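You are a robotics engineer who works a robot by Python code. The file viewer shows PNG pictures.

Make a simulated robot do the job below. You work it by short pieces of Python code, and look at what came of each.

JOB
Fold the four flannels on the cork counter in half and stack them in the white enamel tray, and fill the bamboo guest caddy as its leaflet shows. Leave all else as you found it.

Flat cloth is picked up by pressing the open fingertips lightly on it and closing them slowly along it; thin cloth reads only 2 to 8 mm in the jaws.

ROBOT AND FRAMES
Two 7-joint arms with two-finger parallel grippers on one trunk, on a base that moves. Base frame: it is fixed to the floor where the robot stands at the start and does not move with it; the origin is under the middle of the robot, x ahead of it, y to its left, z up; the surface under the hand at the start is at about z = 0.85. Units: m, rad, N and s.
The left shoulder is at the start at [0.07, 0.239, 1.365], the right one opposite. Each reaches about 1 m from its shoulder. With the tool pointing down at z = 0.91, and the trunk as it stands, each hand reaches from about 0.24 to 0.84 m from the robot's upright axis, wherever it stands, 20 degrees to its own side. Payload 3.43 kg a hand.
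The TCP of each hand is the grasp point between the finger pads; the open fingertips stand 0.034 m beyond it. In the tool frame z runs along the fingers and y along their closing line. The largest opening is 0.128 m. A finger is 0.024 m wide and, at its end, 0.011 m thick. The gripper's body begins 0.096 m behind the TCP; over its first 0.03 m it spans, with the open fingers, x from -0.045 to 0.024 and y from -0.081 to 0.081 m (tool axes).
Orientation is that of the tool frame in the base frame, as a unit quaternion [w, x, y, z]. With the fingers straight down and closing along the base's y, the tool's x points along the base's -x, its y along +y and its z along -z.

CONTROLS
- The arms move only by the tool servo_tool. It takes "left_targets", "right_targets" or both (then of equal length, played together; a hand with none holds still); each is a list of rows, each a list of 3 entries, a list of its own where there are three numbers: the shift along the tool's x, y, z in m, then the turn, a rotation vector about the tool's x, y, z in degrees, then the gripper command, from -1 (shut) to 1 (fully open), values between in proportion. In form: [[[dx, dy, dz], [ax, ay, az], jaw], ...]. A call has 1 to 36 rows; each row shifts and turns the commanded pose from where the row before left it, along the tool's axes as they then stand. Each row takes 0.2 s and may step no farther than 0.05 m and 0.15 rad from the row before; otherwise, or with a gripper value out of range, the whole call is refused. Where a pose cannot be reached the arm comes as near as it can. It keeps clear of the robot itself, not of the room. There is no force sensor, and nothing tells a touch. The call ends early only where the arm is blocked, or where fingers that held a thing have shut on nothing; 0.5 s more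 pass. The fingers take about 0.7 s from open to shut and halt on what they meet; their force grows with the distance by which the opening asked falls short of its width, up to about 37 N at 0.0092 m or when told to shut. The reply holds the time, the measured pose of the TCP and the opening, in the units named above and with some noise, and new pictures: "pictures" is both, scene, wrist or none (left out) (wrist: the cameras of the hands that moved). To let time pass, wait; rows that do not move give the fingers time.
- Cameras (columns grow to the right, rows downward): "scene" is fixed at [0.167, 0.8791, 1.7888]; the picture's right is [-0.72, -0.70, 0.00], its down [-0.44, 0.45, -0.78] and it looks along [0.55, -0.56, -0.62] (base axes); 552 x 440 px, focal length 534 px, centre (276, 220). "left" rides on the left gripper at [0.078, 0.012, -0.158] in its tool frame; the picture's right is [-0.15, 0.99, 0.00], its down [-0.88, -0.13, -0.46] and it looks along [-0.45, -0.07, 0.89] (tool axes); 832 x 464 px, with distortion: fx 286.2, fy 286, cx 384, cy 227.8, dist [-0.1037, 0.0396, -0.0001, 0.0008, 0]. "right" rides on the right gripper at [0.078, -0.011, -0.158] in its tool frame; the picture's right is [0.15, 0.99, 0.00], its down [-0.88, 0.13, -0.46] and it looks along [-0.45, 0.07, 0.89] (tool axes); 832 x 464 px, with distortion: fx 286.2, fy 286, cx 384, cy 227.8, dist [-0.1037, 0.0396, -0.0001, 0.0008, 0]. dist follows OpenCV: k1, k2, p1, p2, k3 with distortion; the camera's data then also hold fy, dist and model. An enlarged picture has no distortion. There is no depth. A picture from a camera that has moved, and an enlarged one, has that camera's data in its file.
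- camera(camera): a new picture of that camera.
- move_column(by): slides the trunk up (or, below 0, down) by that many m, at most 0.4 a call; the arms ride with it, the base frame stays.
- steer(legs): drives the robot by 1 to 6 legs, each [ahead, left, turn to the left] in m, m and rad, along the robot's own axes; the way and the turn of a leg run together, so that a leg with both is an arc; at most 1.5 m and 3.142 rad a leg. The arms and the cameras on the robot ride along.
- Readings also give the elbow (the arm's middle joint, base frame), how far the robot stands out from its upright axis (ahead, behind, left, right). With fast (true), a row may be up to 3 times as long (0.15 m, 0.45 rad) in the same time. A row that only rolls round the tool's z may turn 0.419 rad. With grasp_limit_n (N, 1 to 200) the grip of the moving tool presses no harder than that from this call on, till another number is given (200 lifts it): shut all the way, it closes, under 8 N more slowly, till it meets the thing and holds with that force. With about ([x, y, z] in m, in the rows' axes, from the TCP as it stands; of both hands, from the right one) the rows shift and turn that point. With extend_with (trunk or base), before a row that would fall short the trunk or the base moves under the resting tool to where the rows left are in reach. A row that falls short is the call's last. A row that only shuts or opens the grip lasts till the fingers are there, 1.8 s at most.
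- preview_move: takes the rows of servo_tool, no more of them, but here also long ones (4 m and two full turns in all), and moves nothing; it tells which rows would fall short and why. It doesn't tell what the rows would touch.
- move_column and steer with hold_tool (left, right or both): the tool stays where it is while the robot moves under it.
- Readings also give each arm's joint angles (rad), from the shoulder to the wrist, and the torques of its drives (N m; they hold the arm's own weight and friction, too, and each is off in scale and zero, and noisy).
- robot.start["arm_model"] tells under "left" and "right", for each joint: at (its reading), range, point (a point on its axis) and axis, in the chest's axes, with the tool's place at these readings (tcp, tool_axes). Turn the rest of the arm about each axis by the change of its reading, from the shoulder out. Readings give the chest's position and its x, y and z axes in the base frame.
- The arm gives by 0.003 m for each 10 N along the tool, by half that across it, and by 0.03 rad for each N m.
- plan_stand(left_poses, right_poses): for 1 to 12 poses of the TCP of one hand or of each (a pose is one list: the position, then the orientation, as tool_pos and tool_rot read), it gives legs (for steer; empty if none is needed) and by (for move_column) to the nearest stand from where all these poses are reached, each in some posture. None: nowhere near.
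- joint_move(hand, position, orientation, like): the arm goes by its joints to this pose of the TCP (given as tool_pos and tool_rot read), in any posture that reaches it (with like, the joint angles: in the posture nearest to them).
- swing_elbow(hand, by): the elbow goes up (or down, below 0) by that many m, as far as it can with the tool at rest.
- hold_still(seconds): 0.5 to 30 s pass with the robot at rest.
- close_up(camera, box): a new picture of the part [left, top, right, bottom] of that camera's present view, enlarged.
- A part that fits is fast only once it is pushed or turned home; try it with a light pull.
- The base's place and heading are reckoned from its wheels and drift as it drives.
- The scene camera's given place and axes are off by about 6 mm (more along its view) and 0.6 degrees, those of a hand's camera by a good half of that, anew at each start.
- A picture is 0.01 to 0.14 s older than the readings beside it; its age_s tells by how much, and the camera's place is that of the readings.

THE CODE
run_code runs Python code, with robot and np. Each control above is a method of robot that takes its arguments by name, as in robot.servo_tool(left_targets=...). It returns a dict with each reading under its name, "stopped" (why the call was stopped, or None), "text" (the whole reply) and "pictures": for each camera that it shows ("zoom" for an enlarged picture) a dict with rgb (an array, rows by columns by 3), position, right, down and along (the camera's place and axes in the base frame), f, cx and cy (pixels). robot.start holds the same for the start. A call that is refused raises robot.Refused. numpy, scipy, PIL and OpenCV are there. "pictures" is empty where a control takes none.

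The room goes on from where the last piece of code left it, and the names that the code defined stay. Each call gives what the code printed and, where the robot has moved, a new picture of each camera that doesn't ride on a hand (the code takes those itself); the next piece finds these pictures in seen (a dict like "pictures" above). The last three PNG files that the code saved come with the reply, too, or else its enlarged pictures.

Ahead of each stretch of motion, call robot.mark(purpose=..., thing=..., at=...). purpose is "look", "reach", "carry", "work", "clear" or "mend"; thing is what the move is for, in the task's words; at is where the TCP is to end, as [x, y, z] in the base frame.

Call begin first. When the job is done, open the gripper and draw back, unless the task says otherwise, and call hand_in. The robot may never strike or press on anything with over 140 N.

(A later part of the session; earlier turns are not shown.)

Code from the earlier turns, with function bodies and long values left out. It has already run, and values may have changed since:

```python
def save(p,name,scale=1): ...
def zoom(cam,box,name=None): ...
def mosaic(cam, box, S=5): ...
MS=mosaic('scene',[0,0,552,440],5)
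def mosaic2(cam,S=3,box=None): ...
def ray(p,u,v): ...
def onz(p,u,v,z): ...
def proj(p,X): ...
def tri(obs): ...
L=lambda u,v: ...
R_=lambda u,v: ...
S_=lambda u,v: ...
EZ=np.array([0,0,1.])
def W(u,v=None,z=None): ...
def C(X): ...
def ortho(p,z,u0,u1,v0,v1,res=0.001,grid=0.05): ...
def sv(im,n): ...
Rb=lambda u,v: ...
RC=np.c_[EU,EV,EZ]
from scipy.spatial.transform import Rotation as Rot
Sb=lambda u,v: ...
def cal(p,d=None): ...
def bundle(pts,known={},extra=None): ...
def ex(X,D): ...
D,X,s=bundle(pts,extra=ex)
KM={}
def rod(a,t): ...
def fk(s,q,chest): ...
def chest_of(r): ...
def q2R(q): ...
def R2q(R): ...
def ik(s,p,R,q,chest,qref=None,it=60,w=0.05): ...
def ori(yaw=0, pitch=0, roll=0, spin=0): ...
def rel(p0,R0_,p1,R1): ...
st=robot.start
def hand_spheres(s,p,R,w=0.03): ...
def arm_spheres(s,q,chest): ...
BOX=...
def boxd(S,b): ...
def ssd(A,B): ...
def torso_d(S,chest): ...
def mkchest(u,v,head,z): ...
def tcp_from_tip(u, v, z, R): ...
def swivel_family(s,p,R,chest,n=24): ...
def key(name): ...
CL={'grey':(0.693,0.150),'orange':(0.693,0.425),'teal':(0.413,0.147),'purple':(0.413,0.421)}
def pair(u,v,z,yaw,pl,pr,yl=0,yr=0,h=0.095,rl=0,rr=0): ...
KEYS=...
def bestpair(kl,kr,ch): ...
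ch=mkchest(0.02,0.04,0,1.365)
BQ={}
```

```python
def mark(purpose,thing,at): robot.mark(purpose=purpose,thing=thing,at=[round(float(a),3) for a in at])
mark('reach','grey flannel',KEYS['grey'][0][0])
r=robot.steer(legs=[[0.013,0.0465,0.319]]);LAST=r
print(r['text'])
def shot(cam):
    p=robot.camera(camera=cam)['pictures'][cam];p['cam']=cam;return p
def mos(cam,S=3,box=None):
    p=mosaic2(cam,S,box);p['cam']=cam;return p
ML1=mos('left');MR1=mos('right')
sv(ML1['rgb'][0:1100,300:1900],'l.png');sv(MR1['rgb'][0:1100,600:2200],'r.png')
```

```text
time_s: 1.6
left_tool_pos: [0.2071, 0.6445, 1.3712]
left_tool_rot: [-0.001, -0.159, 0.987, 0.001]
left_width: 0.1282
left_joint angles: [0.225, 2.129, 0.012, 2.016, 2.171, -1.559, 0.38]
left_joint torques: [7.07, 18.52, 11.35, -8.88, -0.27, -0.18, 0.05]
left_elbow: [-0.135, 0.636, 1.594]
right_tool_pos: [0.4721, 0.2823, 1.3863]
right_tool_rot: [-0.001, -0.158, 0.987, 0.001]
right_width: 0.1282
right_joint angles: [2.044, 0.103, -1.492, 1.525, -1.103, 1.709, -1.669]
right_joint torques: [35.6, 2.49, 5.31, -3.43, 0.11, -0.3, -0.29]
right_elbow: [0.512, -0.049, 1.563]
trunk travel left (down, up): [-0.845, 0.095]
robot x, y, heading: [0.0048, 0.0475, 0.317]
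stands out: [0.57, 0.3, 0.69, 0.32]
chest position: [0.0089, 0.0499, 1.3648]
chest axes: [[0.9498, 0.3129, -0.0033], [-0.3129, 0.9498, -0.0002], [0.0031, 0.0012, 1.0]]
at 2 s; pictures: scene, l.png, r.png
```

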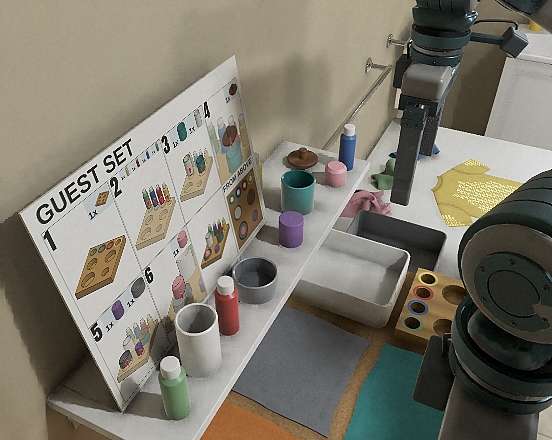

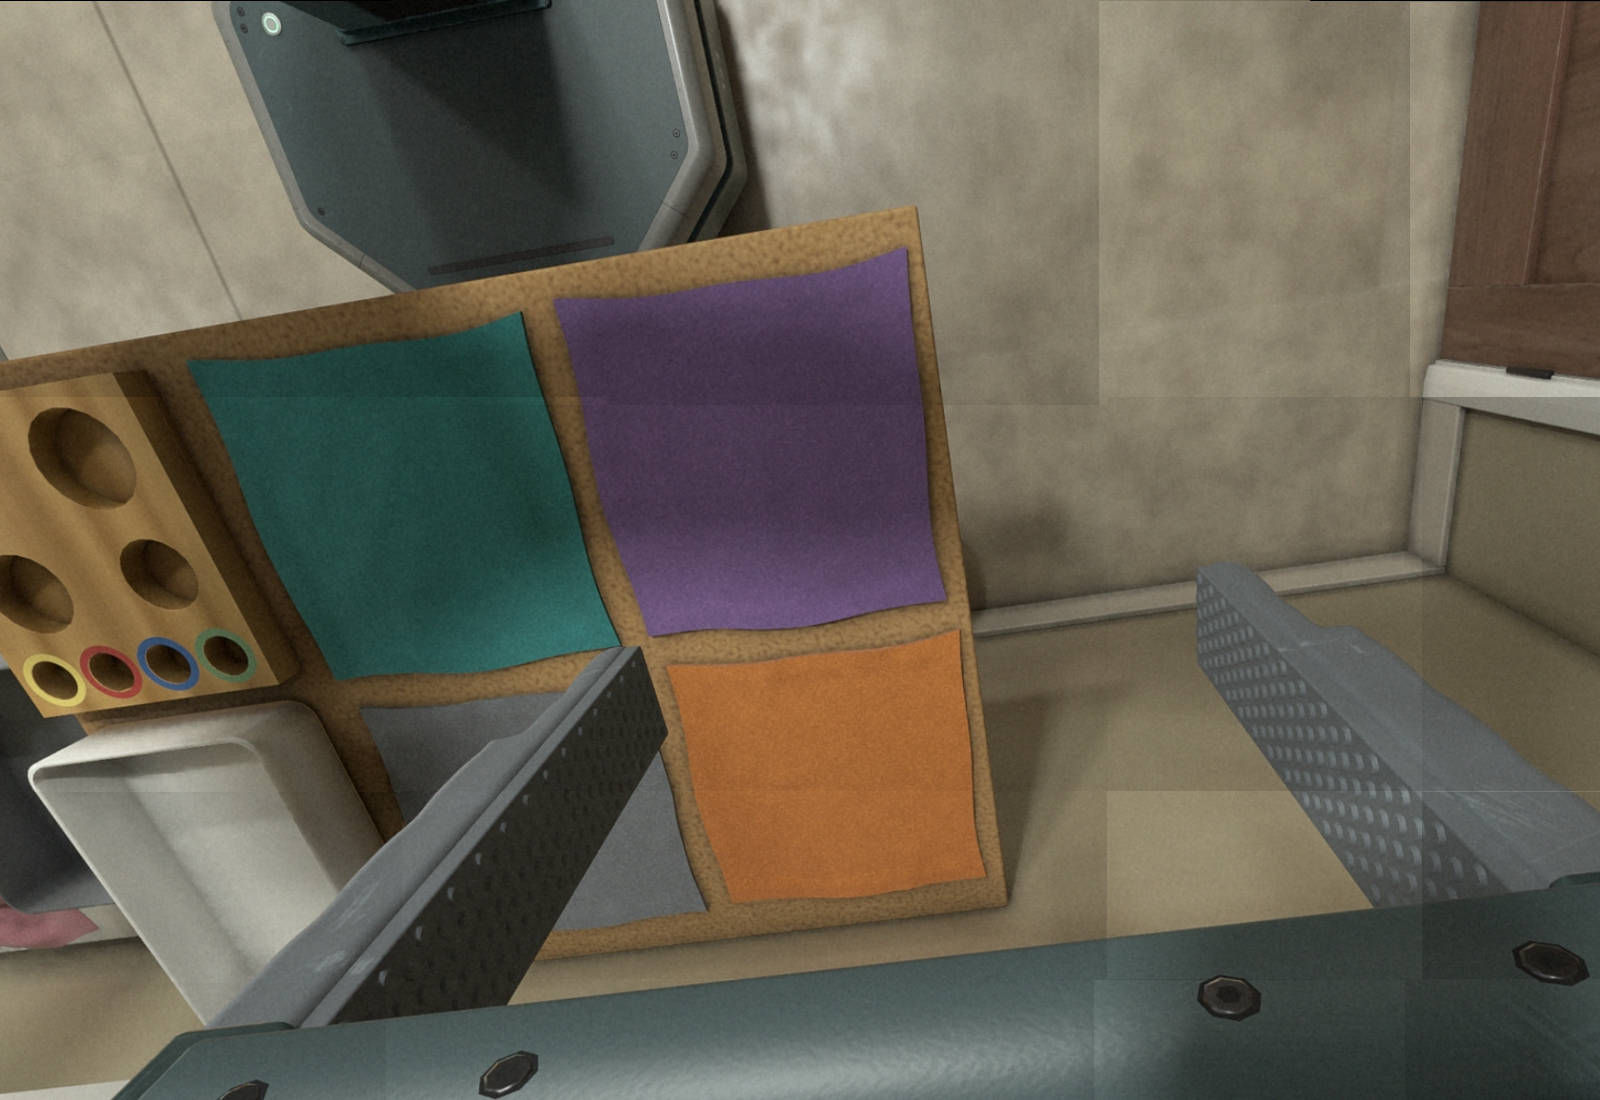

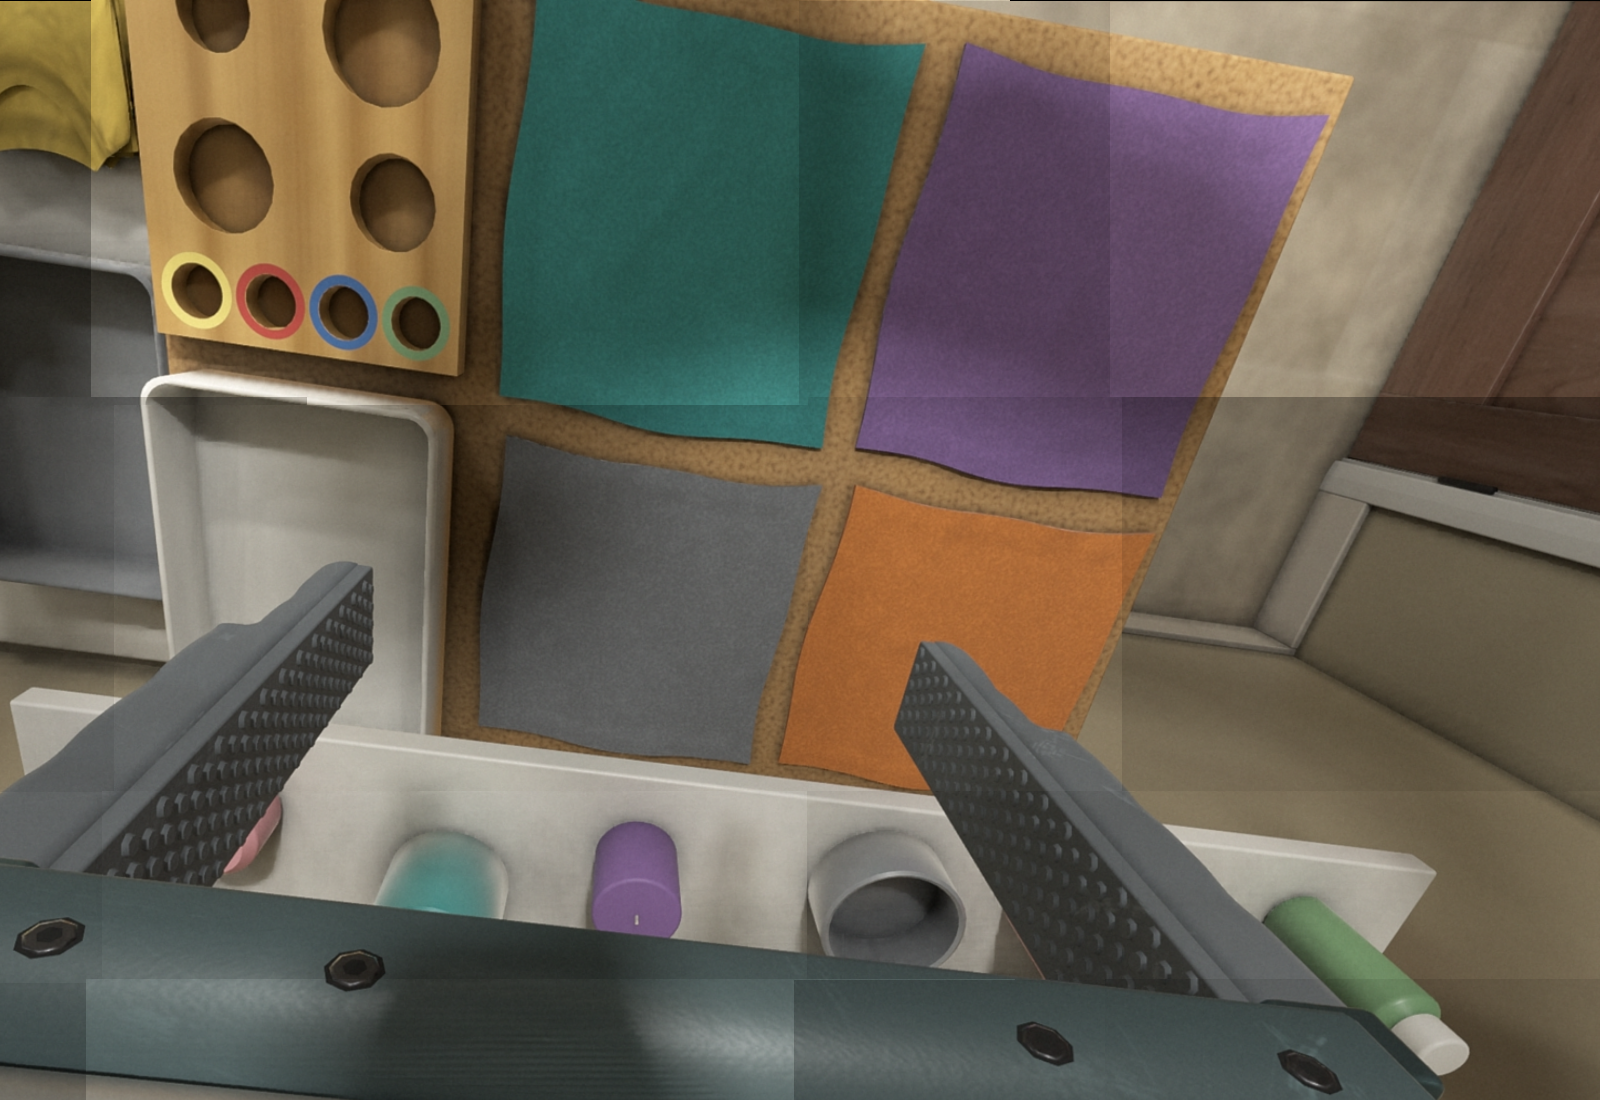

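```python
L1=lambda u,v:(ML1,u+300,v);R1=lambda u,v:(MR1,u+600,v)
new={'teal_FR':[L1(335,680),R1(500,395)],'teal_FL':[L1(619,646),R1(821,447)],'pur_FR':[L1(650,636),R1(856,448)],'pur_FL':[L1(945,600),R1(1159,497)],
'or_NR':[L1(667,666),R1(855,486)],'or_NL':[L1(959,630),R1(1153,533)],'or_FR':[L1(733,903),R1(780,764)],'gr_FL':[L1(707,911),R1(750,765)],'gr_NR':[L1(360,708),R1(509,435)],
'teal_NL':[L1(521,312),R1(926,44)],'pur_NR':[L1(555,297),R1(965,43)],'pur_NL':[L1(906,247),R1(1328,115)],'cork_NL':[L1(916,206),R1(1353,77)],
'hy':[L1(54,680),R1(197,290)],'hr':[L1(110,672),R1(270,301)],'hb':[L1(168,663),R1(343,312)],'hg':[L1(226,655),R1(416,323)],'hwhite':[L1(159,574),R1(393,202)],'caddyFR':[L1(46,718),R1(158,333)]}
for k,o in new.items():
    x,e=tri([(cal(p),u,v) for p,u,v in o]);print(k,C(x),e,C(x-X[k]) if k in X else '')
print(C(onz(cal(ML1),985+300,877,0.856)),C(onz(cal(MR1),479+600,725,0.856)),C(onz(cal(MR1),821+600,487,0.856)))
ch=chest_of(LAST)
for n,kk in {'pre1':pair(0.55,0.17,1.02,0,35,30,-15,10,h=0.11),'pre2':pair(0.55,0.12,1.05,30,35,30,-30,-15,h=0.13)}.items():
    F,best,hh=bestpair(*kk,ch);print(n,hh,np.round(best[1],3),np.round(best[2],2),np.round(best[3],2),C(kk[0][0]),C(kk[1][0]))
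```

```text
teal_FR [0.5369 0.0213 0.8583] [0.0007, 0.0007] [-0.0006 -0.0003  0.0024]
teal_FL [0.5402 0.2687 0.8589] [0.0003, 0.0003] [-0.0002 -0.0012  0.0033]
pur_FR [0.5367 0.2959 0.8565] [0.0004, 0.0004] [-0.001  -0.0014  0.0011]
pur_FL [0.5395 0.542  0.8574] [0.0003, 0.0003] [-0.0008 -0.0022  0.0016]
or_NR [0.5647 0.3024 0.8567] [0.0004, 0.0004] [ 0.0003 -0.0017  0.001 ]
or_NL [0.5674 0.55   0.8559] [0.0002, 0.0002] [-0.001  -0.001   0.0001]
or_FR [0.8149 0.2978 0.8591] [0.0014, 0.0014] [-0.0017  0.0005  0.003 ]
gr_FL [0.8196 0.2708 0.8602] [0.0011, 0.0011] [-0.0024  0.0004  0.0044]
gr_NR [0.5648 0.0302 0.8577] [0.0005, 0.0005] [-0.0004  0.0014  0.0016]
teal_NL [0.2895 0.2758 0.8577] [0.0002, 0.0002] 
pur_NR [0.2841 0.3012 0.8539] [0.0002, 0.0002] 
pur_NL [0.2883 0.5489 0.8572] [0.0002, 0.0002] 
cork_NL [0.2651 0.5592 0.8503] [0.0002, 0.0002] 
hy [ 0.4967 -0.1878  0.881 ] [0.0002, 0.0002] [-0.0004 -0.0007  0.0002]
hr [ 0.4964 -0.138   0.8815] [0.0002, 0.0002] [-0.0004 -0.001   0.0007]
hb [ 0.4962 -0.0883  0.8803] [0.0003, 0.0003] [-0.0003 -0.0016 -0.0006]
hg [ 0.496  -0.0374  0.8813] [0.0002, 0.0002] [-0.0004 -0.0003  0.0004]
hwhite [ 0.4256 -0.0546  0.8813] [0.0001, 0.0001] [-0.0006 -0.0006  0.0006]
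caddyFR [ 0.5286 -0.2188  0.8779] [0.0001, 0.0001] [ 0.0012 -0.0032 -0.003 ]
[0.8196 0.5433 0.856 ] [0.8175 0.023  0.856 ] [0.5697 0.2765 0.856 ]
pre1 0.0730721191976293 [0.069 0.13  0.113 0.054] [ 0.77  0.55 -0.87  2.1   0.58 -1.63  0.79] [ 1.17 -0.06 -1.61  2.18  0.73 -1.99  1.88] [0.6412 0.175  1.0547] [0.4233 0.167  1.0554]
Traceback (most recent call last):
  File "code15", line 11, in <module>
    F,best,hh=bestpair(*kk,ch);print(n,hh,np.round(best[1],3),np.round(best[2],2),np.round(best[3],2),C(kk[0][0]),C(kk[1][0]))
                                                   ~~~~^^^
TypeError: 'NoneType' object is not subscriptable
at 2 s; pictures: none, as the robot has not moved
```

```python
PRE={'left':(tcp_from_tip(0.62,0.27,0.99,ori(-15,40)),ori(-15,40)),'right':(tcp_from_tip(0.55,0.04,0.99,ori(10,38)),ori(10,38))}
QP={}
QP['left'],e=ik('left',*PRE['left'],[0.8,0.65,-1.1,1.9,0.4,-1.4,1.0],ch);print(QP['left'],e)
QP['right'],e=ik('right',*PRE['right'],[0.75,0.4,-1.3,2.1,0.2,-1.7,1.2],ch);print(QP['right'],e)
def body(s,q,ch,w=0.03):
    p,R,Ps,As=fk(s,q,ch);return np.r_[hand_spheres(s,p,R,w),arm_spheres(s,q,ch)]
def envd(S,skip=()):
    dd={k:boxd(S,b).min() for k,b in BOX.items() if k not in skip};k=min(dd,key=dd.get);return k,round(float(dd[k]),3)
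for s,o,qo in(('right','left',np.array(LAST['left_joint angles'])),('left','right',QP['right'])):
    q0=np.array(LAST[s+'_joint angles']);q1=QP[s];So=body(o,qo,ch,0.128);pa=fk(s,q0,ch)[0];pb=fk(s,q1,ch)[0];dn=(pb-pa)/np.linalg.norm(pb-pa)
    for t in np.linspace(0,1,11):
        q=q0+(q1-q0)*t;p,R,Ps,As=fk(s,q,ch);S=body(s,q,ch,0.128)
        print(s,round(t,1),C(p),C(Ps[3]),envd(S),round(ssd(S,So),3),round(np.linalg.norm(np.cross(p-pa,dn)),3))
sv(ortho(cal(MR1),0.856,0.25,0.88,-0.02,0.6,res=0.0006),'a.png')
```

```text
[ 0.7411  0.9306 -1.0416  2.2467  0.5504 -1.2728  0.9326] 2.953358955978171e-05
[ 0.7918  0.3175 -1.2521  2.2624  0.272  -1.8876  1.2341] 0.00017144541066221633
right 0.0 [0.532  0.1188 1.388 ] [ 0.4716 -0.2086  1.5626] ('items', 0.155) 0.289 0.0
right 0.1 [0.4876 0.1959 1.3551] [ 0.4928 -0.2178  1.5141] ('items', 0.177) 0.206 0.094
right 0.2 [0.4496 0.2579 1.3623] [ 0.5076 -0.2269  1.4633] ('items', 0.184) 0.153 0.164
right 0.3 [0.4385 0.2979 1.393 ] [ 0.5159 -0.2361  1.4111] ('items', 0.139) 0.134 0.197
right 0.4 [0.4623 0.3138 1.4225] [ 0.5174 -0.2453  1.3584] ('items', 0.105) 0.132 0.196
right 0.5 [0.5137 0.3068 1.4266] [ 0.5123 -0.2545  1.306 ] ('items', 0.091) 0.156 0.176
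right 0.6 [0.5737 0.2801 1.3912] [ 0.5005 -0.2637  1.2549] ('items', 0.082) 0.218 0.162
right 0.7 [0.6187 0.2371 1.3159] [ 0.4825 -0.2729  1.2059] ('items', 0.067) 0.267 0.158
right 0.8 [0.6295 0.1807 1.2145] [ 0.4585 -0.2821  1.1597] ('items', -0.024) 0.325 0.14
right 0.9 [0.5979 0.1131 1.1095] [ 0.4289 -0.2913  1.1172] ('shelf', 0.044) 0.373 0.088
right 1.0 [0.5293 0.0364 1.0243] [ 0.3943 -0.3005  1.0789] ('trayN', 0.068) 0.389 0.0
left 0.0 [0.3926 0.5458 1.3732] [0.0696 0.6441 1.5951] ('items', 0.282) 0.389 0.0
left 0.1 [0.4025 0.5768 1.3213] [0.0708 0.6702 1.5475] ('items', 0.26) 0.389 0.056
left 0.2 [0.4156 0.5946 1.2669] [0.0774 0.69   1.4979] ('shelf', 0.236) 0.387 0.104
left 0.3 [0.4326 0.5987 1.2127] [0.0894 0.7031 1.4476] ('shelf', 0.21) 0.383 0.14
left 0.4 [0.4537 0.5889 1.1613] [0.1068 0.7095 1.3978] ('shelf', 0.19) 0.378 0.164
left 0.5 [0.4784 0.5655 1.115 ] [0.129  0.7089 1.3499] ('shelf', 0.176) 0.367 0.174
left 0.6 [0.5057 0.529  1.0761] [0.1556 0.7015 1.3048] ('shelf', 0.151) 0.326 0.168
left 0.7 [0.5338 0.4804 1.0464] [0.1858 0.6875 1.2637] ('shelf', 0.132) 0.274 0.148
left 0.8 [0.5606 0.4208 1.0273] [0.2187 0.6671 1.2274] ('shelf', 0.117) 0.215 0.113
left 0.9 [0.5832 0.3519 1.0197] [0.2533 0.6407 1.1966] ('shelf', 0.108) 0.15 0.063
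left 1.0 [0.5989 0.2757 1.0238] [0.2886 0.609  1.1718] ('shelf', 0.105) 0.084 0.0
at 2 s; pictures: a.png
```

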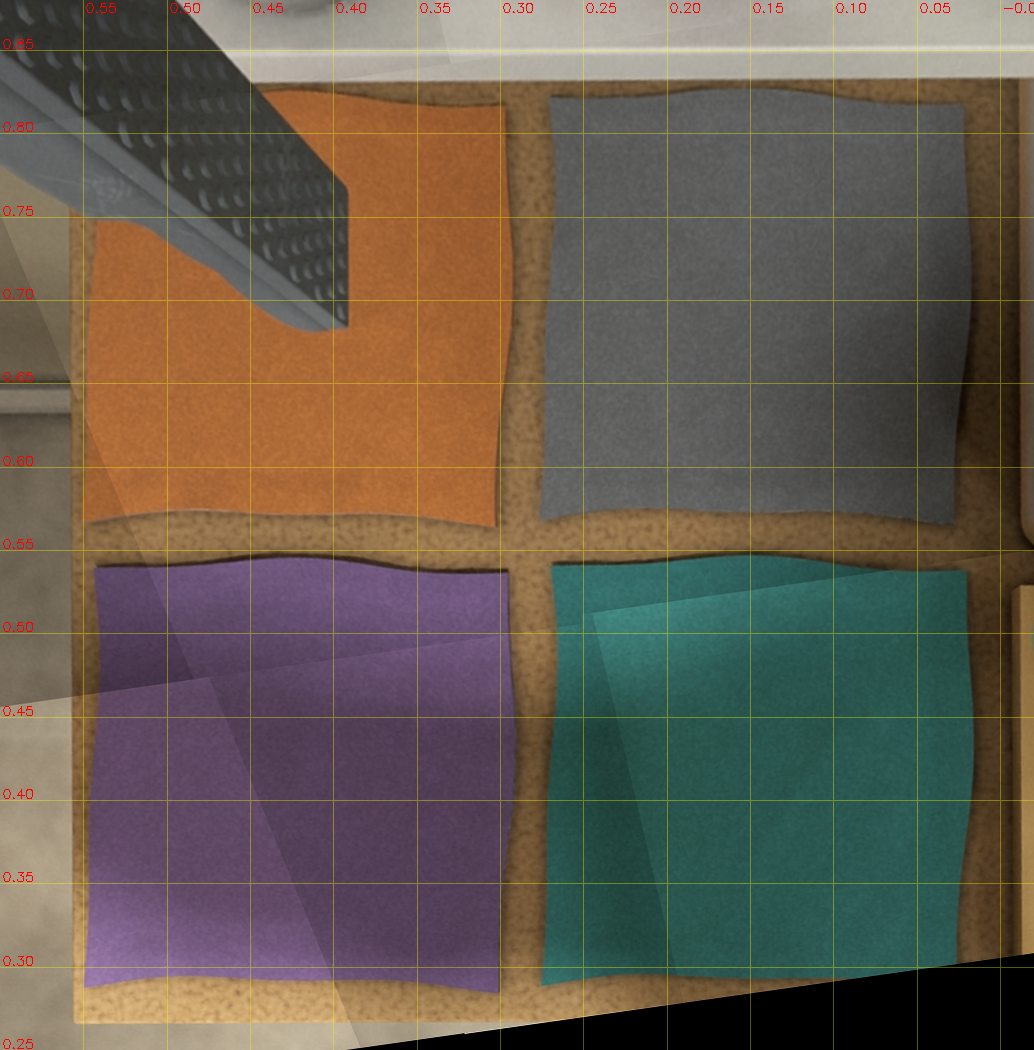

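```python
q0=np.array(LAST['right_joint angles']);So=body('left',np.array(LAST['left_joint angles']),ch,0.128);res=[]
for u in(0.40,0.44,0.48):
  for v in(-0.03,0.03,0.09):
    for z in(1.0,1.05):
      for pt in(10,20,30):
        for seed in([0.75,0.4,-1.3,2.1,0.2,-1.7,1.2],[0.9,0.6,-1.7,2.1,0.5,-1.5,1.5]):
            R=ori(10,pt);p=tcp_from_tip(u,v,z,R);q1,e=ik('right',p,R,seed,ch)
            if e>1e-3 or q1[5]<-1.9: continue
            pa=fk('right',q0,ch)[0];dn=(p-pa)/np.linalg.norm(p-pa);me=1;dv=0;mo=1
            for t in np.linspace(0,1,15):
                q=q0+(q1-q0)*t;S=body('right',q,ch,0.128);me=min(me,envd(S,('trayN','trayL','trayR','caddy','table'))[1]);mo=min(mo,ssd(S,So));dv=max(dv,np.linalg.norm(np.cross(fk('right',q,ch)[0]-pa,dn)))
            res.append((me,round(dv,3),round(mo,3),u,v,z,pt,np.round(q1,2)))
for x in sorted([x for x in res if x[1]<0.195],key=lambda x:-x[0])[:14]: print(x)
print()
for x in sorted(res,key=lambda x:-x[0])[:5]: print(x)
```

```text
(0.039, np.float64(0.192), np.float64(0.137), 0.44, -0.03, 1.05, 10, array([ 1.22,  0.46, -1.35,  2.41,  1.22, -1.87,  1.67]))
(0.037, np.float64(0.194), np.float64(0.141), 0.44, -0.03, 1.0, 20, array([ 1.1 ,  0.47, -1.48,  2.49,  0.84, -1.88,  1.68]))
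(0.03, np.float64(0.184), np.float64(0.153), 0.48, -0.03, 1.0, 30, array([ 1.09,  0.5 , -1.55,  2.49,  0.61, -1.84,  1.64]))
(0.02, np.float64(0.18), np.float64(0.144), 0.48, -0.03, 1.05, 20, array([ 1.22,  0.49, -1.39,  2.43,  1.01, -1.85,  1.62]))
(0.013, np.float64(0.183), np.float64(0.147), 0.44, -0.03, 1.0, 10, array([ 1.14,  0.48, -1.43,  2.38,  1.07, -1.81,  1.62]))
(0.011, np.float64(0.174), np.float64(0.154), 0.48, -0.03, 1.0, 20, array([ 1.14,  0.5 , -1.47,  2.39,  0.87, -1.78,  1.59]))
(-0.006, np.float64(0.17), np.float64(0.147), 0.48, -0.03, 1.05, 10, array([ 1.25,  0.48, -1.36,  2.3 ,  1.21, -1.8 ,  1.55]))
(-0.015, np.float64(0.167), np.float64(0.156), 0.48, -0.03, 1.0, 10, array([ 1.18,  0.5 , -1.43,  2.27,  1.09, -1.74,  1.52]))

(0.053, np.float64(0.203), np.float64(0.134), 0.4, -0.03, 1.0, 10, array([ 1.09,  0.45, -1.44,  2.48,  1.06, -1.89,  1.73]))
(0.039, np.float64(0.192), np.float64(0.137), 0.44, -0.03, 1.05, 10, array([ 1.22,  0.46, -1.35,  2.41,  1.22, -1.87,  1.67]))
(0.037, np.float64(0.194), np.float64(0.141), 0.44, -0.03, 1.0, 20, array([ 1.1 ,  0.47, -1.48,  2.49,  0.84, -1.88,  1.68]))
(0.03, np.float64(0.184), np.float64(0.153), 0.48, -0.03, 1.0, 30, array([ 1.09,  0.5 , -1.55,  2.49,  0.61, -1.84,  1.64]))
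(0.02, np.float64(0.214), np.float64(0.121), 0.44, 0.03, 1.0, 10, array([ 1.12,  0.31, -1.42,  2.28,  1.06, -1.87,  1.67]))
at 2 s; pictures: none, as the robot has not moved
```

```python
rng=np.random.default_rng(1);res=[];pa=fk('right',q0,ch)[0]
for k in range(5000):
    q1=np.array([rng.uniform(0.0,1.3),rng.uniform(0.1,1.1),rng.uniform(-1.8,-0.3),rng.uniform(1.8,2.45),rng.uniform(0,1.6),rng.uniform(-1.85,-0.6),rng.uniform(0.3,1.8)])
    p,R,Ps,As=fk('right',q1,ch);c=C(p)
    if not(0.35<c[0]<0.58 and -0.25<c[1]<0.15 and 1.0<c[2]<1.2 and R[2,2]<-0.5): continue
    dn=(p-pa)/np.linalg.norm(p-pa);me=1;dv=0
    for t in np.linspace(0.2,1,9):
        q=q0+(q1-q0)*t;S=body('right',q,ch,0.128);me=min(me,boxd(S,BOX['items']).min(),boxd(S,BOX['shelf']).min());dv=max(dv,np.linalg.norm(np.cross(fk('right',q,ch)[0]-pa,dn)))
    res.append((round(float(me),3),round(float(dv),3),c,C(R[:,2]),C(R[:,1]),np.round(q1,2),round(float(torso_d(S[:-2],ch).min()),3)))
print(len(res))
for x in sorted([x for x in res if x[1]<0.19],key=lambda x:-x[0])[:16]: print(x)
```

```text
328
(0.095, 0.18, array([0.3894, 0.1449, 1.0181]), array([ 0.373 ,  0.7108, -0.5964]), array([-0.9007,  0.4316, -0.0489]), array([ 0.69,  0.42, -1.45,  2.42,  0.21, -1.22,  0.64]), 0.06)
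(0.079, 0.141, array([0.4511, 0.0674, 1.0663]), array([ 0.2721,  0.7885, -0.5516]), array([-0.8929,  0.4206,  0.1609]), array([ 0.94,  0.72, -1.43,  2.4 ,  0.61, -0.8 ,  0.71]), 0.144)
(0.062, 0.12, array([0.4253, 0.0345, 1.0376]), array([ 0.1963,  0.8211, -0.536 ]), array([-0.2674,  0.5707,  0.7764]), array([ 0.84,  0.84, -1.42,  2.39,  0.73, -0.65,  1.42]), 0.109)
(0.061, 0.138, array([0.4681, 0.073 , 1.0602]), array([ 0.2191,  0.7853, -0.5791]), array([-0.492 ,  0.6015,  0.6294]), array([ 1.03,  0.71, -1.49,  2.32,  0.75, -0.74,  1.3 ]), 0.159)
(0.058, 0.149, array([0.4191, 0.0667, 1.1002]), array([-0.1104,  0.7924, -0.6   ]), array([-0.802 ,  0.2856,  0.5247]), array([ 1.22,  0.73, -1.55,  2.29,  1.42, -0.68,  0.48]), 0.163)
(0.056, 0.15, array([ 0.3754, -0.0253,  1.043 ]), array([-0.1667,  0.4669, -0.8685]), array([-0.8824,  0.3225,  0.3427]), array([ 1.14,  0.77, -1.46,  2.4 ,  1.39, -1.17,  0.41]), 0.112)
(0.052, 0.122, array([0.4139, 0.029 , 1.0044]), array([ 0.0308,  0.7284, -0.6845]), array([-0.6523,  0.5335,  0.5384]), array([ 1.05,  0.79, -1.63,  2.31,  0.99, -0.7 ,  0.87]), 0.149)
(0.05, 0.163, array([0.3912, 0.0426, 1.1238]), array([-0.1246,  0.8547, -0.504 ]), array([-0.6588,  0.3086,  0.6862]), array([ 0.77,  0.75, -1.01,  2.38,  1.48, -0.94,  0.54]), 0.145)
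(0.049, 0.148, array([0.518 , 0.06  , 1.0025]), array([ 0.6131,  0.5943, -0.5205]), array([-0.7891,  0.4289, -0.4398]), array([ 0.86,  0.62, -1.56,  2.28,  0.01, -1.02,  0.55]), 0.135)
(0.045, 0.176, array([0.4523, 0.0613, 1.0726]), array([ 0.1423,  0.5648, -0.8129]), array([-0.946 ,  0.3193,  0.0563]), array([ 1.  ,  0.55, -1.25,  2.35,  1.02, -1.31,  0.42]), 0.138)
(0.043, 0.146, array([0.492 , 0.0298, 1.1513]), array([ 0.2011,  0.6717, -0.713 ]), array([-0.3971,  0.7213,  0.5675]), array([ 1.26,  0.74, -1.35,  2.35,  1.17, -1.  ,  1.3 ]), 0.168)
(0.041, 0.186, array([ 0.446, -0.025,  1.066]), array([ 0.2506,  0.078 , -0.965 ]), array([-0.8026,  0.574 , -0.1621]), array([ 1.24,  0.49, -1.47,  2.42,  1.07, -1.76,  0.88]), 0.134)
(0.041, 0.133, array([0.425 , 0.0223, 1.0035]), array([ 0.2944,  0.7795, -0.553 ]), array([0.2775, 0.484 , 0.8299]), array([ 0.43,  0.77, -1.05,  2.39,  0.68, -0.84,  1.77]), 0.088)
(0.04, 0.155, array([0.3695, 0.0848, 1.0154]), array([-0.238 ,  0.7411, -0.6278]), array([-0.7698,  0.2502,  0.5872]), array([ 0.8 ,  0.62, -1.28,  2.22,  1.36, -0.97,  0.34]), 0.113)
(0.039, 0.144, array([0.3943, 0.0513, 1.0477]), array([-0.0505,  0.8485, -0.5269]), array([-0.3742,  0.473 ,  0.7976]), array([ 0.66,  0.75, -1.12,  2.33,  1.27, -0.84,  0.85]), 0.123)
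(0.039, 0.175, array([0.497 , 0.097 , 1.0411]), array([ 0.5124,  0.6694, -0.5379]), array([-0.654 ,  0.7101,  0.2607]), array([ 0.58,  0.49, -1.12,  2.33,  0.32, -1.13,  0.86]), 0.116)
at 2 s; pictures: none, as the robot has not moved
```

```python
def evalq(q1):
    p,R,Ps,As=fk('right',q1,ch);dn=(p-pa)/np.linalg.norm(p-pa);me=1;dv=0;mo=1;mt=1
    for t in np.linspace(0.0,1,21):
        q=q0+(q1-q0)*t;S=body('right',q,ch,0.128);me=min(me,boxd(S,BOX['items']).min(),boxd(S,BOX['shelf']).min());dv=max(dv,np.linalg.norm(np.cross(fk('right',q,ch)[0]-pa,dn)));mo=min(mo,ssd(S,So));mt=min(mt,envd(S)[1])
    return np.round([me,dv,mo,mt],3),C(p),C(R[:,2]),C(R[:,1]),C(Ps[3])
for q1 in([0.69,0.42,-1.45,2.42,0.21,-1.22,0.64],[0.75,0.5,-1.45,2.42,0.25,-1.2,0.7],[0.75,0.5,-1.42,2.42,0.2,-1.3,0.6],[0.8,0.55,-1.45,2.42,0.3,-1.15,0.55]):
    print(*evalq(np.array(q1)))
```

```text
[0.093 0.182 0.141 0.093] [0.3919 0.1444 1.0208] [ 0.3786  0.7121 -0.5913] [-0.8986  0.4359 -0.0503] [ 0.3512 -0.3414  1.055 ]
[0.097 0.176 0.157 0.097] [0.4207 0.1106 1.0184] [ 0.4126  0.6701 -0.617 ] [-0.8694  0.4919 -0.0471] [ 0.3606 -0.3733  1.0805]
[0.08  0.181 0.153 0.08 ] [0.4484 0.0914 1.0223] [ 0.506   0.5932 -0.6261] [-0.8398  0.5044 -0.2008] [ 0.3612 -0.3734  1.0812]
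[0.094 0.169 0.164 0.094] [0.435  0.0954 1.0253] [ 0.4105  0.6715 -0.617 ] [-0.9023  0.3972 -0.168 ] [ 0.3678 -0.3926  1.1008]
at 2 s; pictures: none, as the robot has not moved
```

```python
from scipy.interpolate import PchipInterpolator
CMD={};JAW={'left':1.0,'right':1.0}
def meas(s,r=None):
    r=r or LAST;return np.array(r[s+'_tool_pos']),q2R(r[s+'_tool_rot'])
def status(r=None):
    r=r or LAST
    print('t',r['time_s'],'stopped',r['stopped'],'chest z',r['chest position'][2])
    for s in('left','right'):
        p,R=meas(s,r)
        e=(C(p-CMD[s][0])*1000,np.degrees(C(Rot.from_matrix(R@CMD[s][1].T).as_rotvec()))) if s in CMD else (0,0)
        print(s,C(p),'err mm',np.round(e[0],1),'deg',np.round(e[1],1),'w',r[s+'_width'],'q',r[s+'_joint angles'],'elb',np.round(C(r[s+'_elbow']),2))
q1=np.array([0.75,0.5,-1.45,2.42,0.25,-1.2,0.7]);p,R,_,_=fk('right',q1,ch)
mark('reach','grey flannel',p)
r=robot.joint_move(hand='right',position=list(map(float,p)),orientation=R2q(R),like=list(map(float,q1)));LAST=r;CMD['right']=(p,R);status()
if r['stopped'] is None:
    p,R=PRE['left'];mark('reach','grey flannel',p)
    r=robot.joint_move(hand='left',position=list(map(float,p)),orientation=R2q(R),like=list(map(float,QP['left'])));LAST=r;CMD['left']=(p,R);status()
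A_l=shot('left');A_r=shot('right');save(A_l,'l.png',1.5);save(A_r,'r.png',1.5)
```

```text
t 7.1 stopped None chest z 1.3649
left [0.3967 0.5517 1.37  ] err mm 0 deg 0 w 0.1282 q [0.223, 2.128, 0.01, 2.011, 2.169, -1.559, 0.377] elb [0.07 0.65 1.59]
right [0.4214 0.112  1.018 ] err mm [ 0.7  1.5 -0.4] deg [ 0.   0.  -0.2] w 0.1282 q [0.716, 0.501, -1.417, 2.428, 0.251, -1.21, 0.67] elb [ 0.35 -0.37  1.07]
t 12.0 stopped None chest z 1.3646
left [0.5988 0.2759 1.0239] err mm [-0.1  0.3  0.1] deg [0.1 0.1 0.2] w 0.1282 q [0.747, 0.927, -1.047, 2.26, 0.545, -1.292, 0.944] elb [0.29 0.61 1.17]
right [0.421  0.1105 1.0182] err mm [ 0.3 -0.1 -0.2] deg [ 0.   0.  -0.2] w 0.1282 q [0.714, 0.503, -1.417, 2.433, 0.248, -1.213, 0.67] elb [ 0.35 -0.37  1.07]
at 12 s; pictures: scene, l.png, r.png
```

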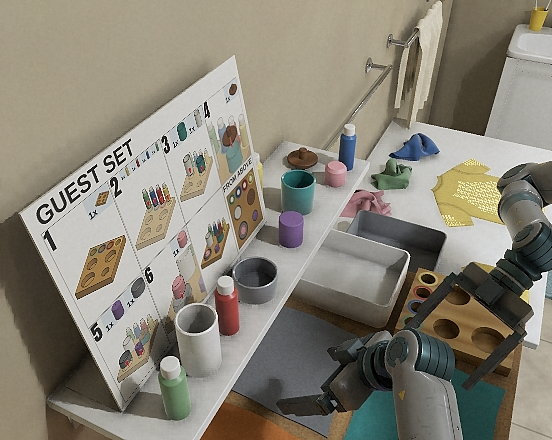

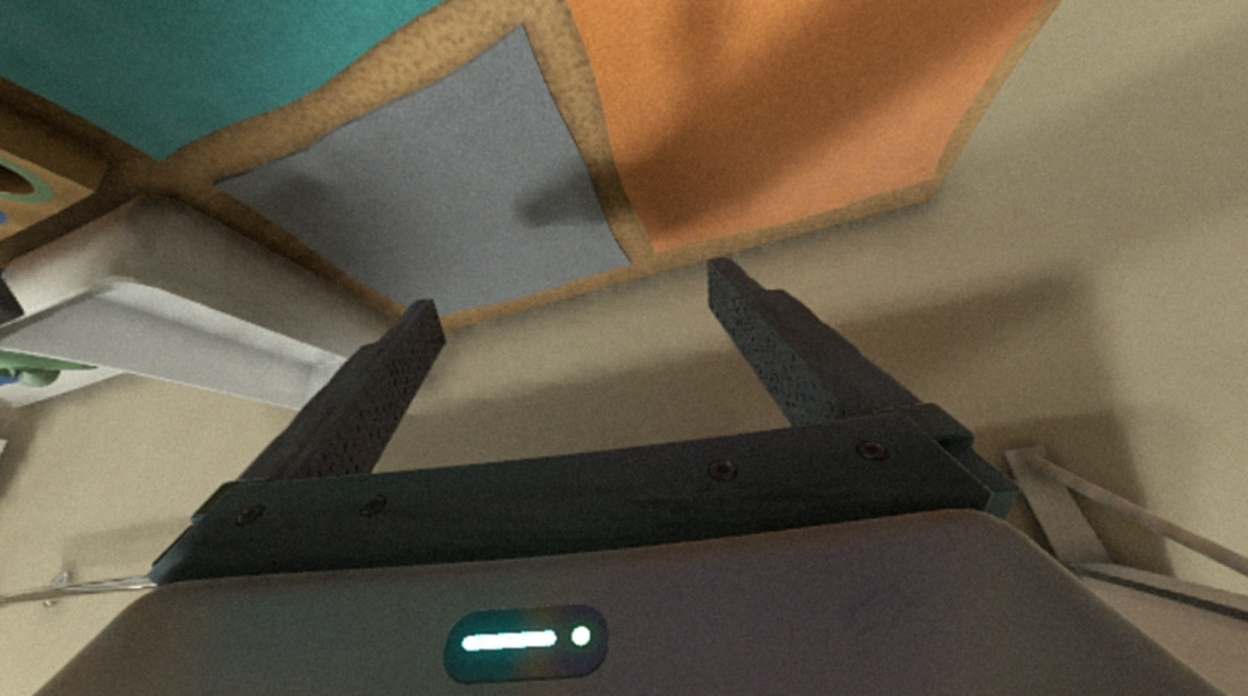

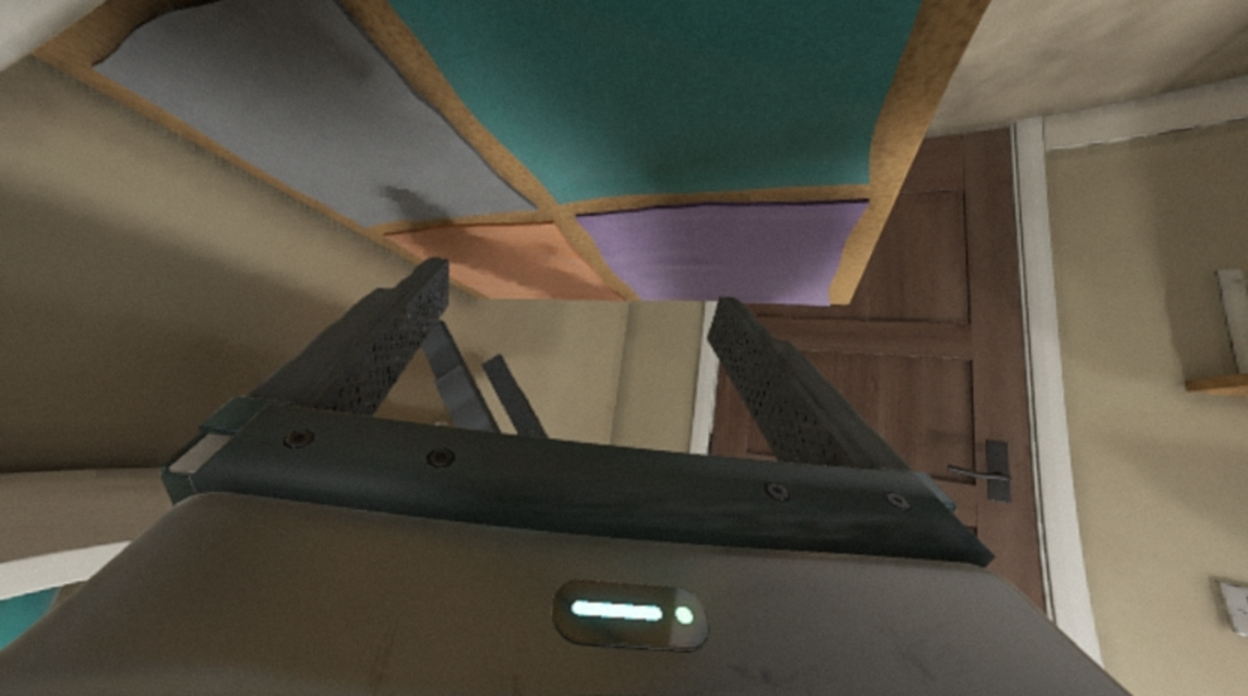

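```python
def onplane(p,u,v,axis,val):
    o,d=ray(p,u,v);o=C(o);d=C(d);return o+d*(val-o[axis])/d[axis]
ML2=mos('left',3);MR2=mos('right',3)
MS2=mosaic('scene',[0,0,552,440],5);MS2['cam']='scene';MS2['sig']=0.0008
sv(np.clip(ML2['rgb'][700:1494,1800:2633]*1.3,0,255).astype('uint8'),'a.png')
sv(ML2['rgb'][0:900,0:1900],'b.png')
a=cal(A_l)
print(onplane(a,1022/1.5,450/1.5,0,0.864),onplane(a,1090/1.5,566/1.5,0,0.864))
vb=onplane(a,1022/1.5,450/1.5,0,0.864)[1]
for uv in[(1040,462),(1150,520),(1245,568),(1245,610),(1090,570)]: print(onplane(a,uv[0]/1.5,uv[1]/1.5,1,vb))
print(onplane(cal(MS),375,2140,0,0.864))
```

```text
[0.864  0.5344 1.0812] [0.864  0.535  1.1573]
[0.8514 0.5344 1.091 ]
[0.7964 0.5344 1.1247]
[0.7718 0.5344 1.1409]
[0.7878 0.5344 1.1597]
[0.865  0.5344 1.1597]
[0.864  0.5436 1.0811]
at 12 s; pictures: a.png, b.png
```

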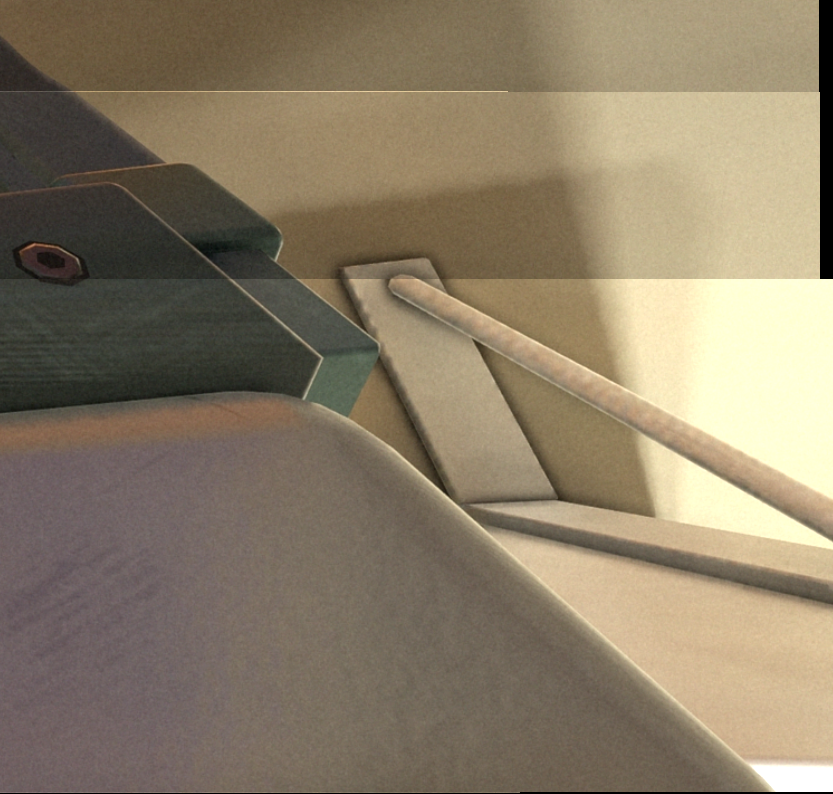

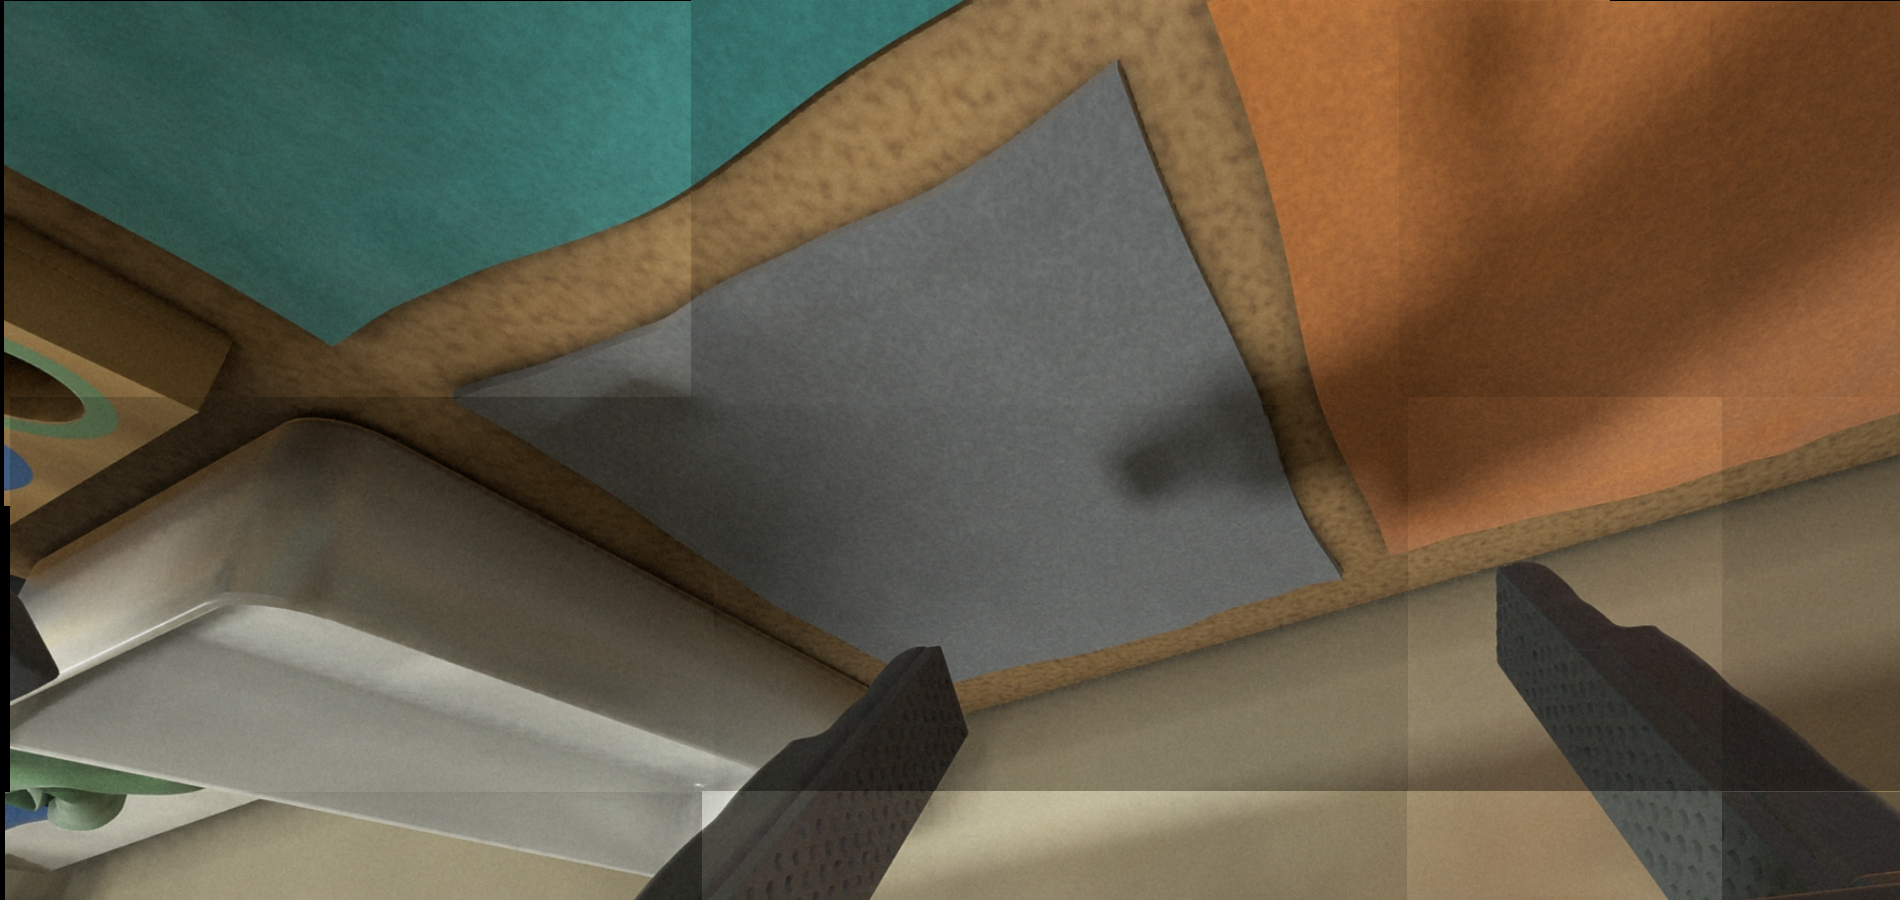

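```python
for nm,v in(('brR',-0.127),('brL',0.535)):
    BOX[nm+'1']=[0.82,0.87,v-0.012,v+0.012,1.08,1.165];BOX[nm+'2']=[0.78,0.82,v-0.012,v+0.012,1.105,1.165];BOX[nm+'3']=[0.74,0.78,v-0.012,v+0.012,1.13,1.165];BOX[nm+'4']=[0.70,0.74,v-0.012,v+0.012,1.153,1.165]
def jw(w): return float(np.clip(w/0.064-1,-1,1))
def traj(s,wps,start=None):
    # wps: (rows, (p,R) or None, jaw or None)
    p0,R0_=start or CMD[s];ts=[0];P=[p0];Rs=[R0_];J=[JAW[s]]
    for n,pose,j in wps:
        ts.append(ts[-1]+n);P.append(P[-1] if pose is None else pose[0]);Rs.append(Rs[-1] if pose is None else pose[1]);J.append(J[-1] if j is None else j)
    Rm=Rs[len(Rs)//2];rv=[Rot.from_matrix(R@Rm.T).as_rotvec() for R in Rs]
    t=np.arange(1,ts[-1]+1)
    # rest at both ends
    def pch(Y):
        Y=np.array(Y);return PchipInterpolator(np.r_[-1,ts,ts[-1]+1],np.r_[Y[:1],Y,Y[-1:]])(t) if SMOOTH else PchipInterpolator(ts,Y)(t)
    Pp=pch(P);Rv=pch(rv);Jj=np.interp(t,ts,J)
    return [(Pp[i],Rot.from_rotvec(Rv[i]).as_matrix()@Rm,float(Jj[i])) for i in range(len(t))]
SMOOTH=True
def rows_of(s,T,start=None):
    p,R=start or CMD[s];out=[]
    for p1,R1,j in T:
        a=rel(p,R,p1,R1);out.append(a+[j]);p,R=p1,R1
    return out
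def simulate(Ts,skip=('table',),extra=None,verbose=True):
    ch=chest_of(LAST);Q={s:np.array(LAST[s+'_joint angles']) for s in('left','right')}
    n=len(next(iter(Ts.values())));worst={};QS=[]
    def upd(k,d,i):
        if k not in worst or d<worst[k][0]: worst[k]=(round(float(d),3),i)
    for i in range(n):
        B={}
        for s in Q:
            if s in Ts:
                p,R,j=Ts[s][i];Q[s],e=ik(s,p,R,Q[s],ch,it=25);w=(j+1)*0.064
                if e>2e-3: upd(s+' IK',-e,i)
            else: p,R=CMD[s];w=(JAW[s]+1)*0.064
            B[s]=np.r_[hand_spheres(s,p,R,w),arm_spheres(s,Q[s],ch)]
            if s in Ts:
                for k,b in BOX.items():
                    if k not in skip: upd(s[0]+':'+k,boxd(B[s],b).min(),i)
                upd(s[0]+':torso',torso_d(B[s][:-2],ch).min(),i)
                if extra:
                    for k,d in extra(s,B[s],p,R,w).items(): upd(s[0]+':'+k,d,i)
        upd('arms',ssd(B['left'],B['right']),i);QS.append({s:Q[s].copy() for s in Q})
    if verbose:
        print({k:v for k,v in worst.items() if v[0]<0.05})
        for s in Ts:
            rr=rows_of(s,Ts[s]);qq=np.array([x[s] for x in QS]);lim=KM[s]['lim']
            print(s,'n',len(rr),'max step %.3f m %.1f deg'%(max(np.linalg.norm(x[0]) for x in rr),max(np.linalg.norm(x[1]) for x in rr)),'end q',np.round(Q[s],2),'limit margin',np.round(np.minimum(qq-lim[:,0],lim[:,1]-qq).min(0),2))
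    return QS
def preview(Ts):
    kw={}
    for s in Ts:
        T=Ts[s];k=int(np.ceil(len(T)/36));T=T[::-1][::k][::-1];kw[s+'_targets']=rows_of(s,T)
    print('PREVIEW:',robot.preview_move(**kw)['text'])
def run(Ts,quiet=False,**kw):
    global LAST
    n=len(next(iter(Ts.values())))
    for a in range(0,n,36):
        args={s+'_targets':rows_of(s,Ts[s][a:a+36]) for s in Ts}
        r=robot.servo_tool(**args,**kw);LAST=r
        for s in Ts:
            p,R,j=Ts[s][a:a+36][-1];CMD[s]=(p,R);JAW[s]=j
        if r['stopped']:
            print('STOPPED',r['text']);break
    if not quiet: status()
    return r
def both(wps):
    return {s:traj(s,[(n,None if k is None else k[i],j) for n,k,j in wps]) for i,s in enumerate(('left','right'))}
def tp(u,v,z,*a):
    R=ori(*a);return (tcp_from_tip(u,v,z,R),R)
def greyat(z): return (tp(0.807,0.1455,z,-5,40),tp(0.617,0.151,z,3,43))
app=[(7,(tp(0.74,0.20,0.925,-14,41),tp(0.54,0.10,0.95,25,42)),jw(0.06)),(5,greyat(0.885),jw(0.05)),(3,greyat(0.862),None)]
T=both(app);simulate(T);preview(T)
carry=[(6,(tp(0.807,0.1455,0.93,-14,48),tp(0.617,0.151,0.93,8,44)),-1),(4,(tp(0.805,0.09,0.962,-20,53),tp(0.615,0.09,0.962,13,43)),None),(6,(tp(0.807,-0.04,0.96,-20,53),tp(0.617,-0.04,0.96,15,40)),None),(8,(tp(0.812,-0.15,0.88,-10,39),tp(0.622,-0.15,0.88,10,34)),None)]
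T2=both(app+carry);simulate(T2);preview(T2)
```

```text
{'l:shelf': (0.01, 10), 'l:items': (0.032, 10), 'r:torso': (0.03, 14), 'arms': (0.03, 10)}
left n 15 max step 0.029 m 2.6 deg end q [ 0.83  0.36 -1.12  1.41  0.33 -1.11  0.93] limit margin [1.9  0.76 1.44 0.28 2.32 0.74 2.07]
right n 15 max step 0.030 m 7.1 deg end q [ 0.62  0.04 -1.27  1.67 -0.11 -1.56  1.23] limit margin [1.77 0.44 1.16 0.1  2.61 0.35 1.77]
PREVIEW: every row is in reach
{'l:shelf': (0.005, 33), 'l:wall': (0.049, 36), 'l:trayL': (0.038, 29), 'l:trayR': (0.036, 38), 'l:trayF': (0.036, 36), 'l:items': (0.027, 33), 'l:brR3': (0.043, 38), 'l:brR4': (0.02, 38), 'l:torso': (0.01, 38), 'r:trayL': (0.038, 29), 'r:trayR': (0.03, 38), 'r:trayN': (0.02, 38), 'r:torso': (0.03, 14), 'arms': (0.023, 34)}
left n 39 max step 0.029 m 3.2 deg end q [ 0.97 -0.28 -1.16  0.75  0.23 -1.03  0.93] limit margin [1.9  0.12 1.39 0.28 2.32 0.74 2.07]
right n 39 max step 0.030 m 7.1 deg end q [ 0.58  0.73 -1.02  2.05  0.4  -1.32  0.93] limit margin [1.73 0.44 1.16 0.1  2.46 0.34 1.77]
PREVIEW: every row is in reach
at 12 s; pictures: scene
```

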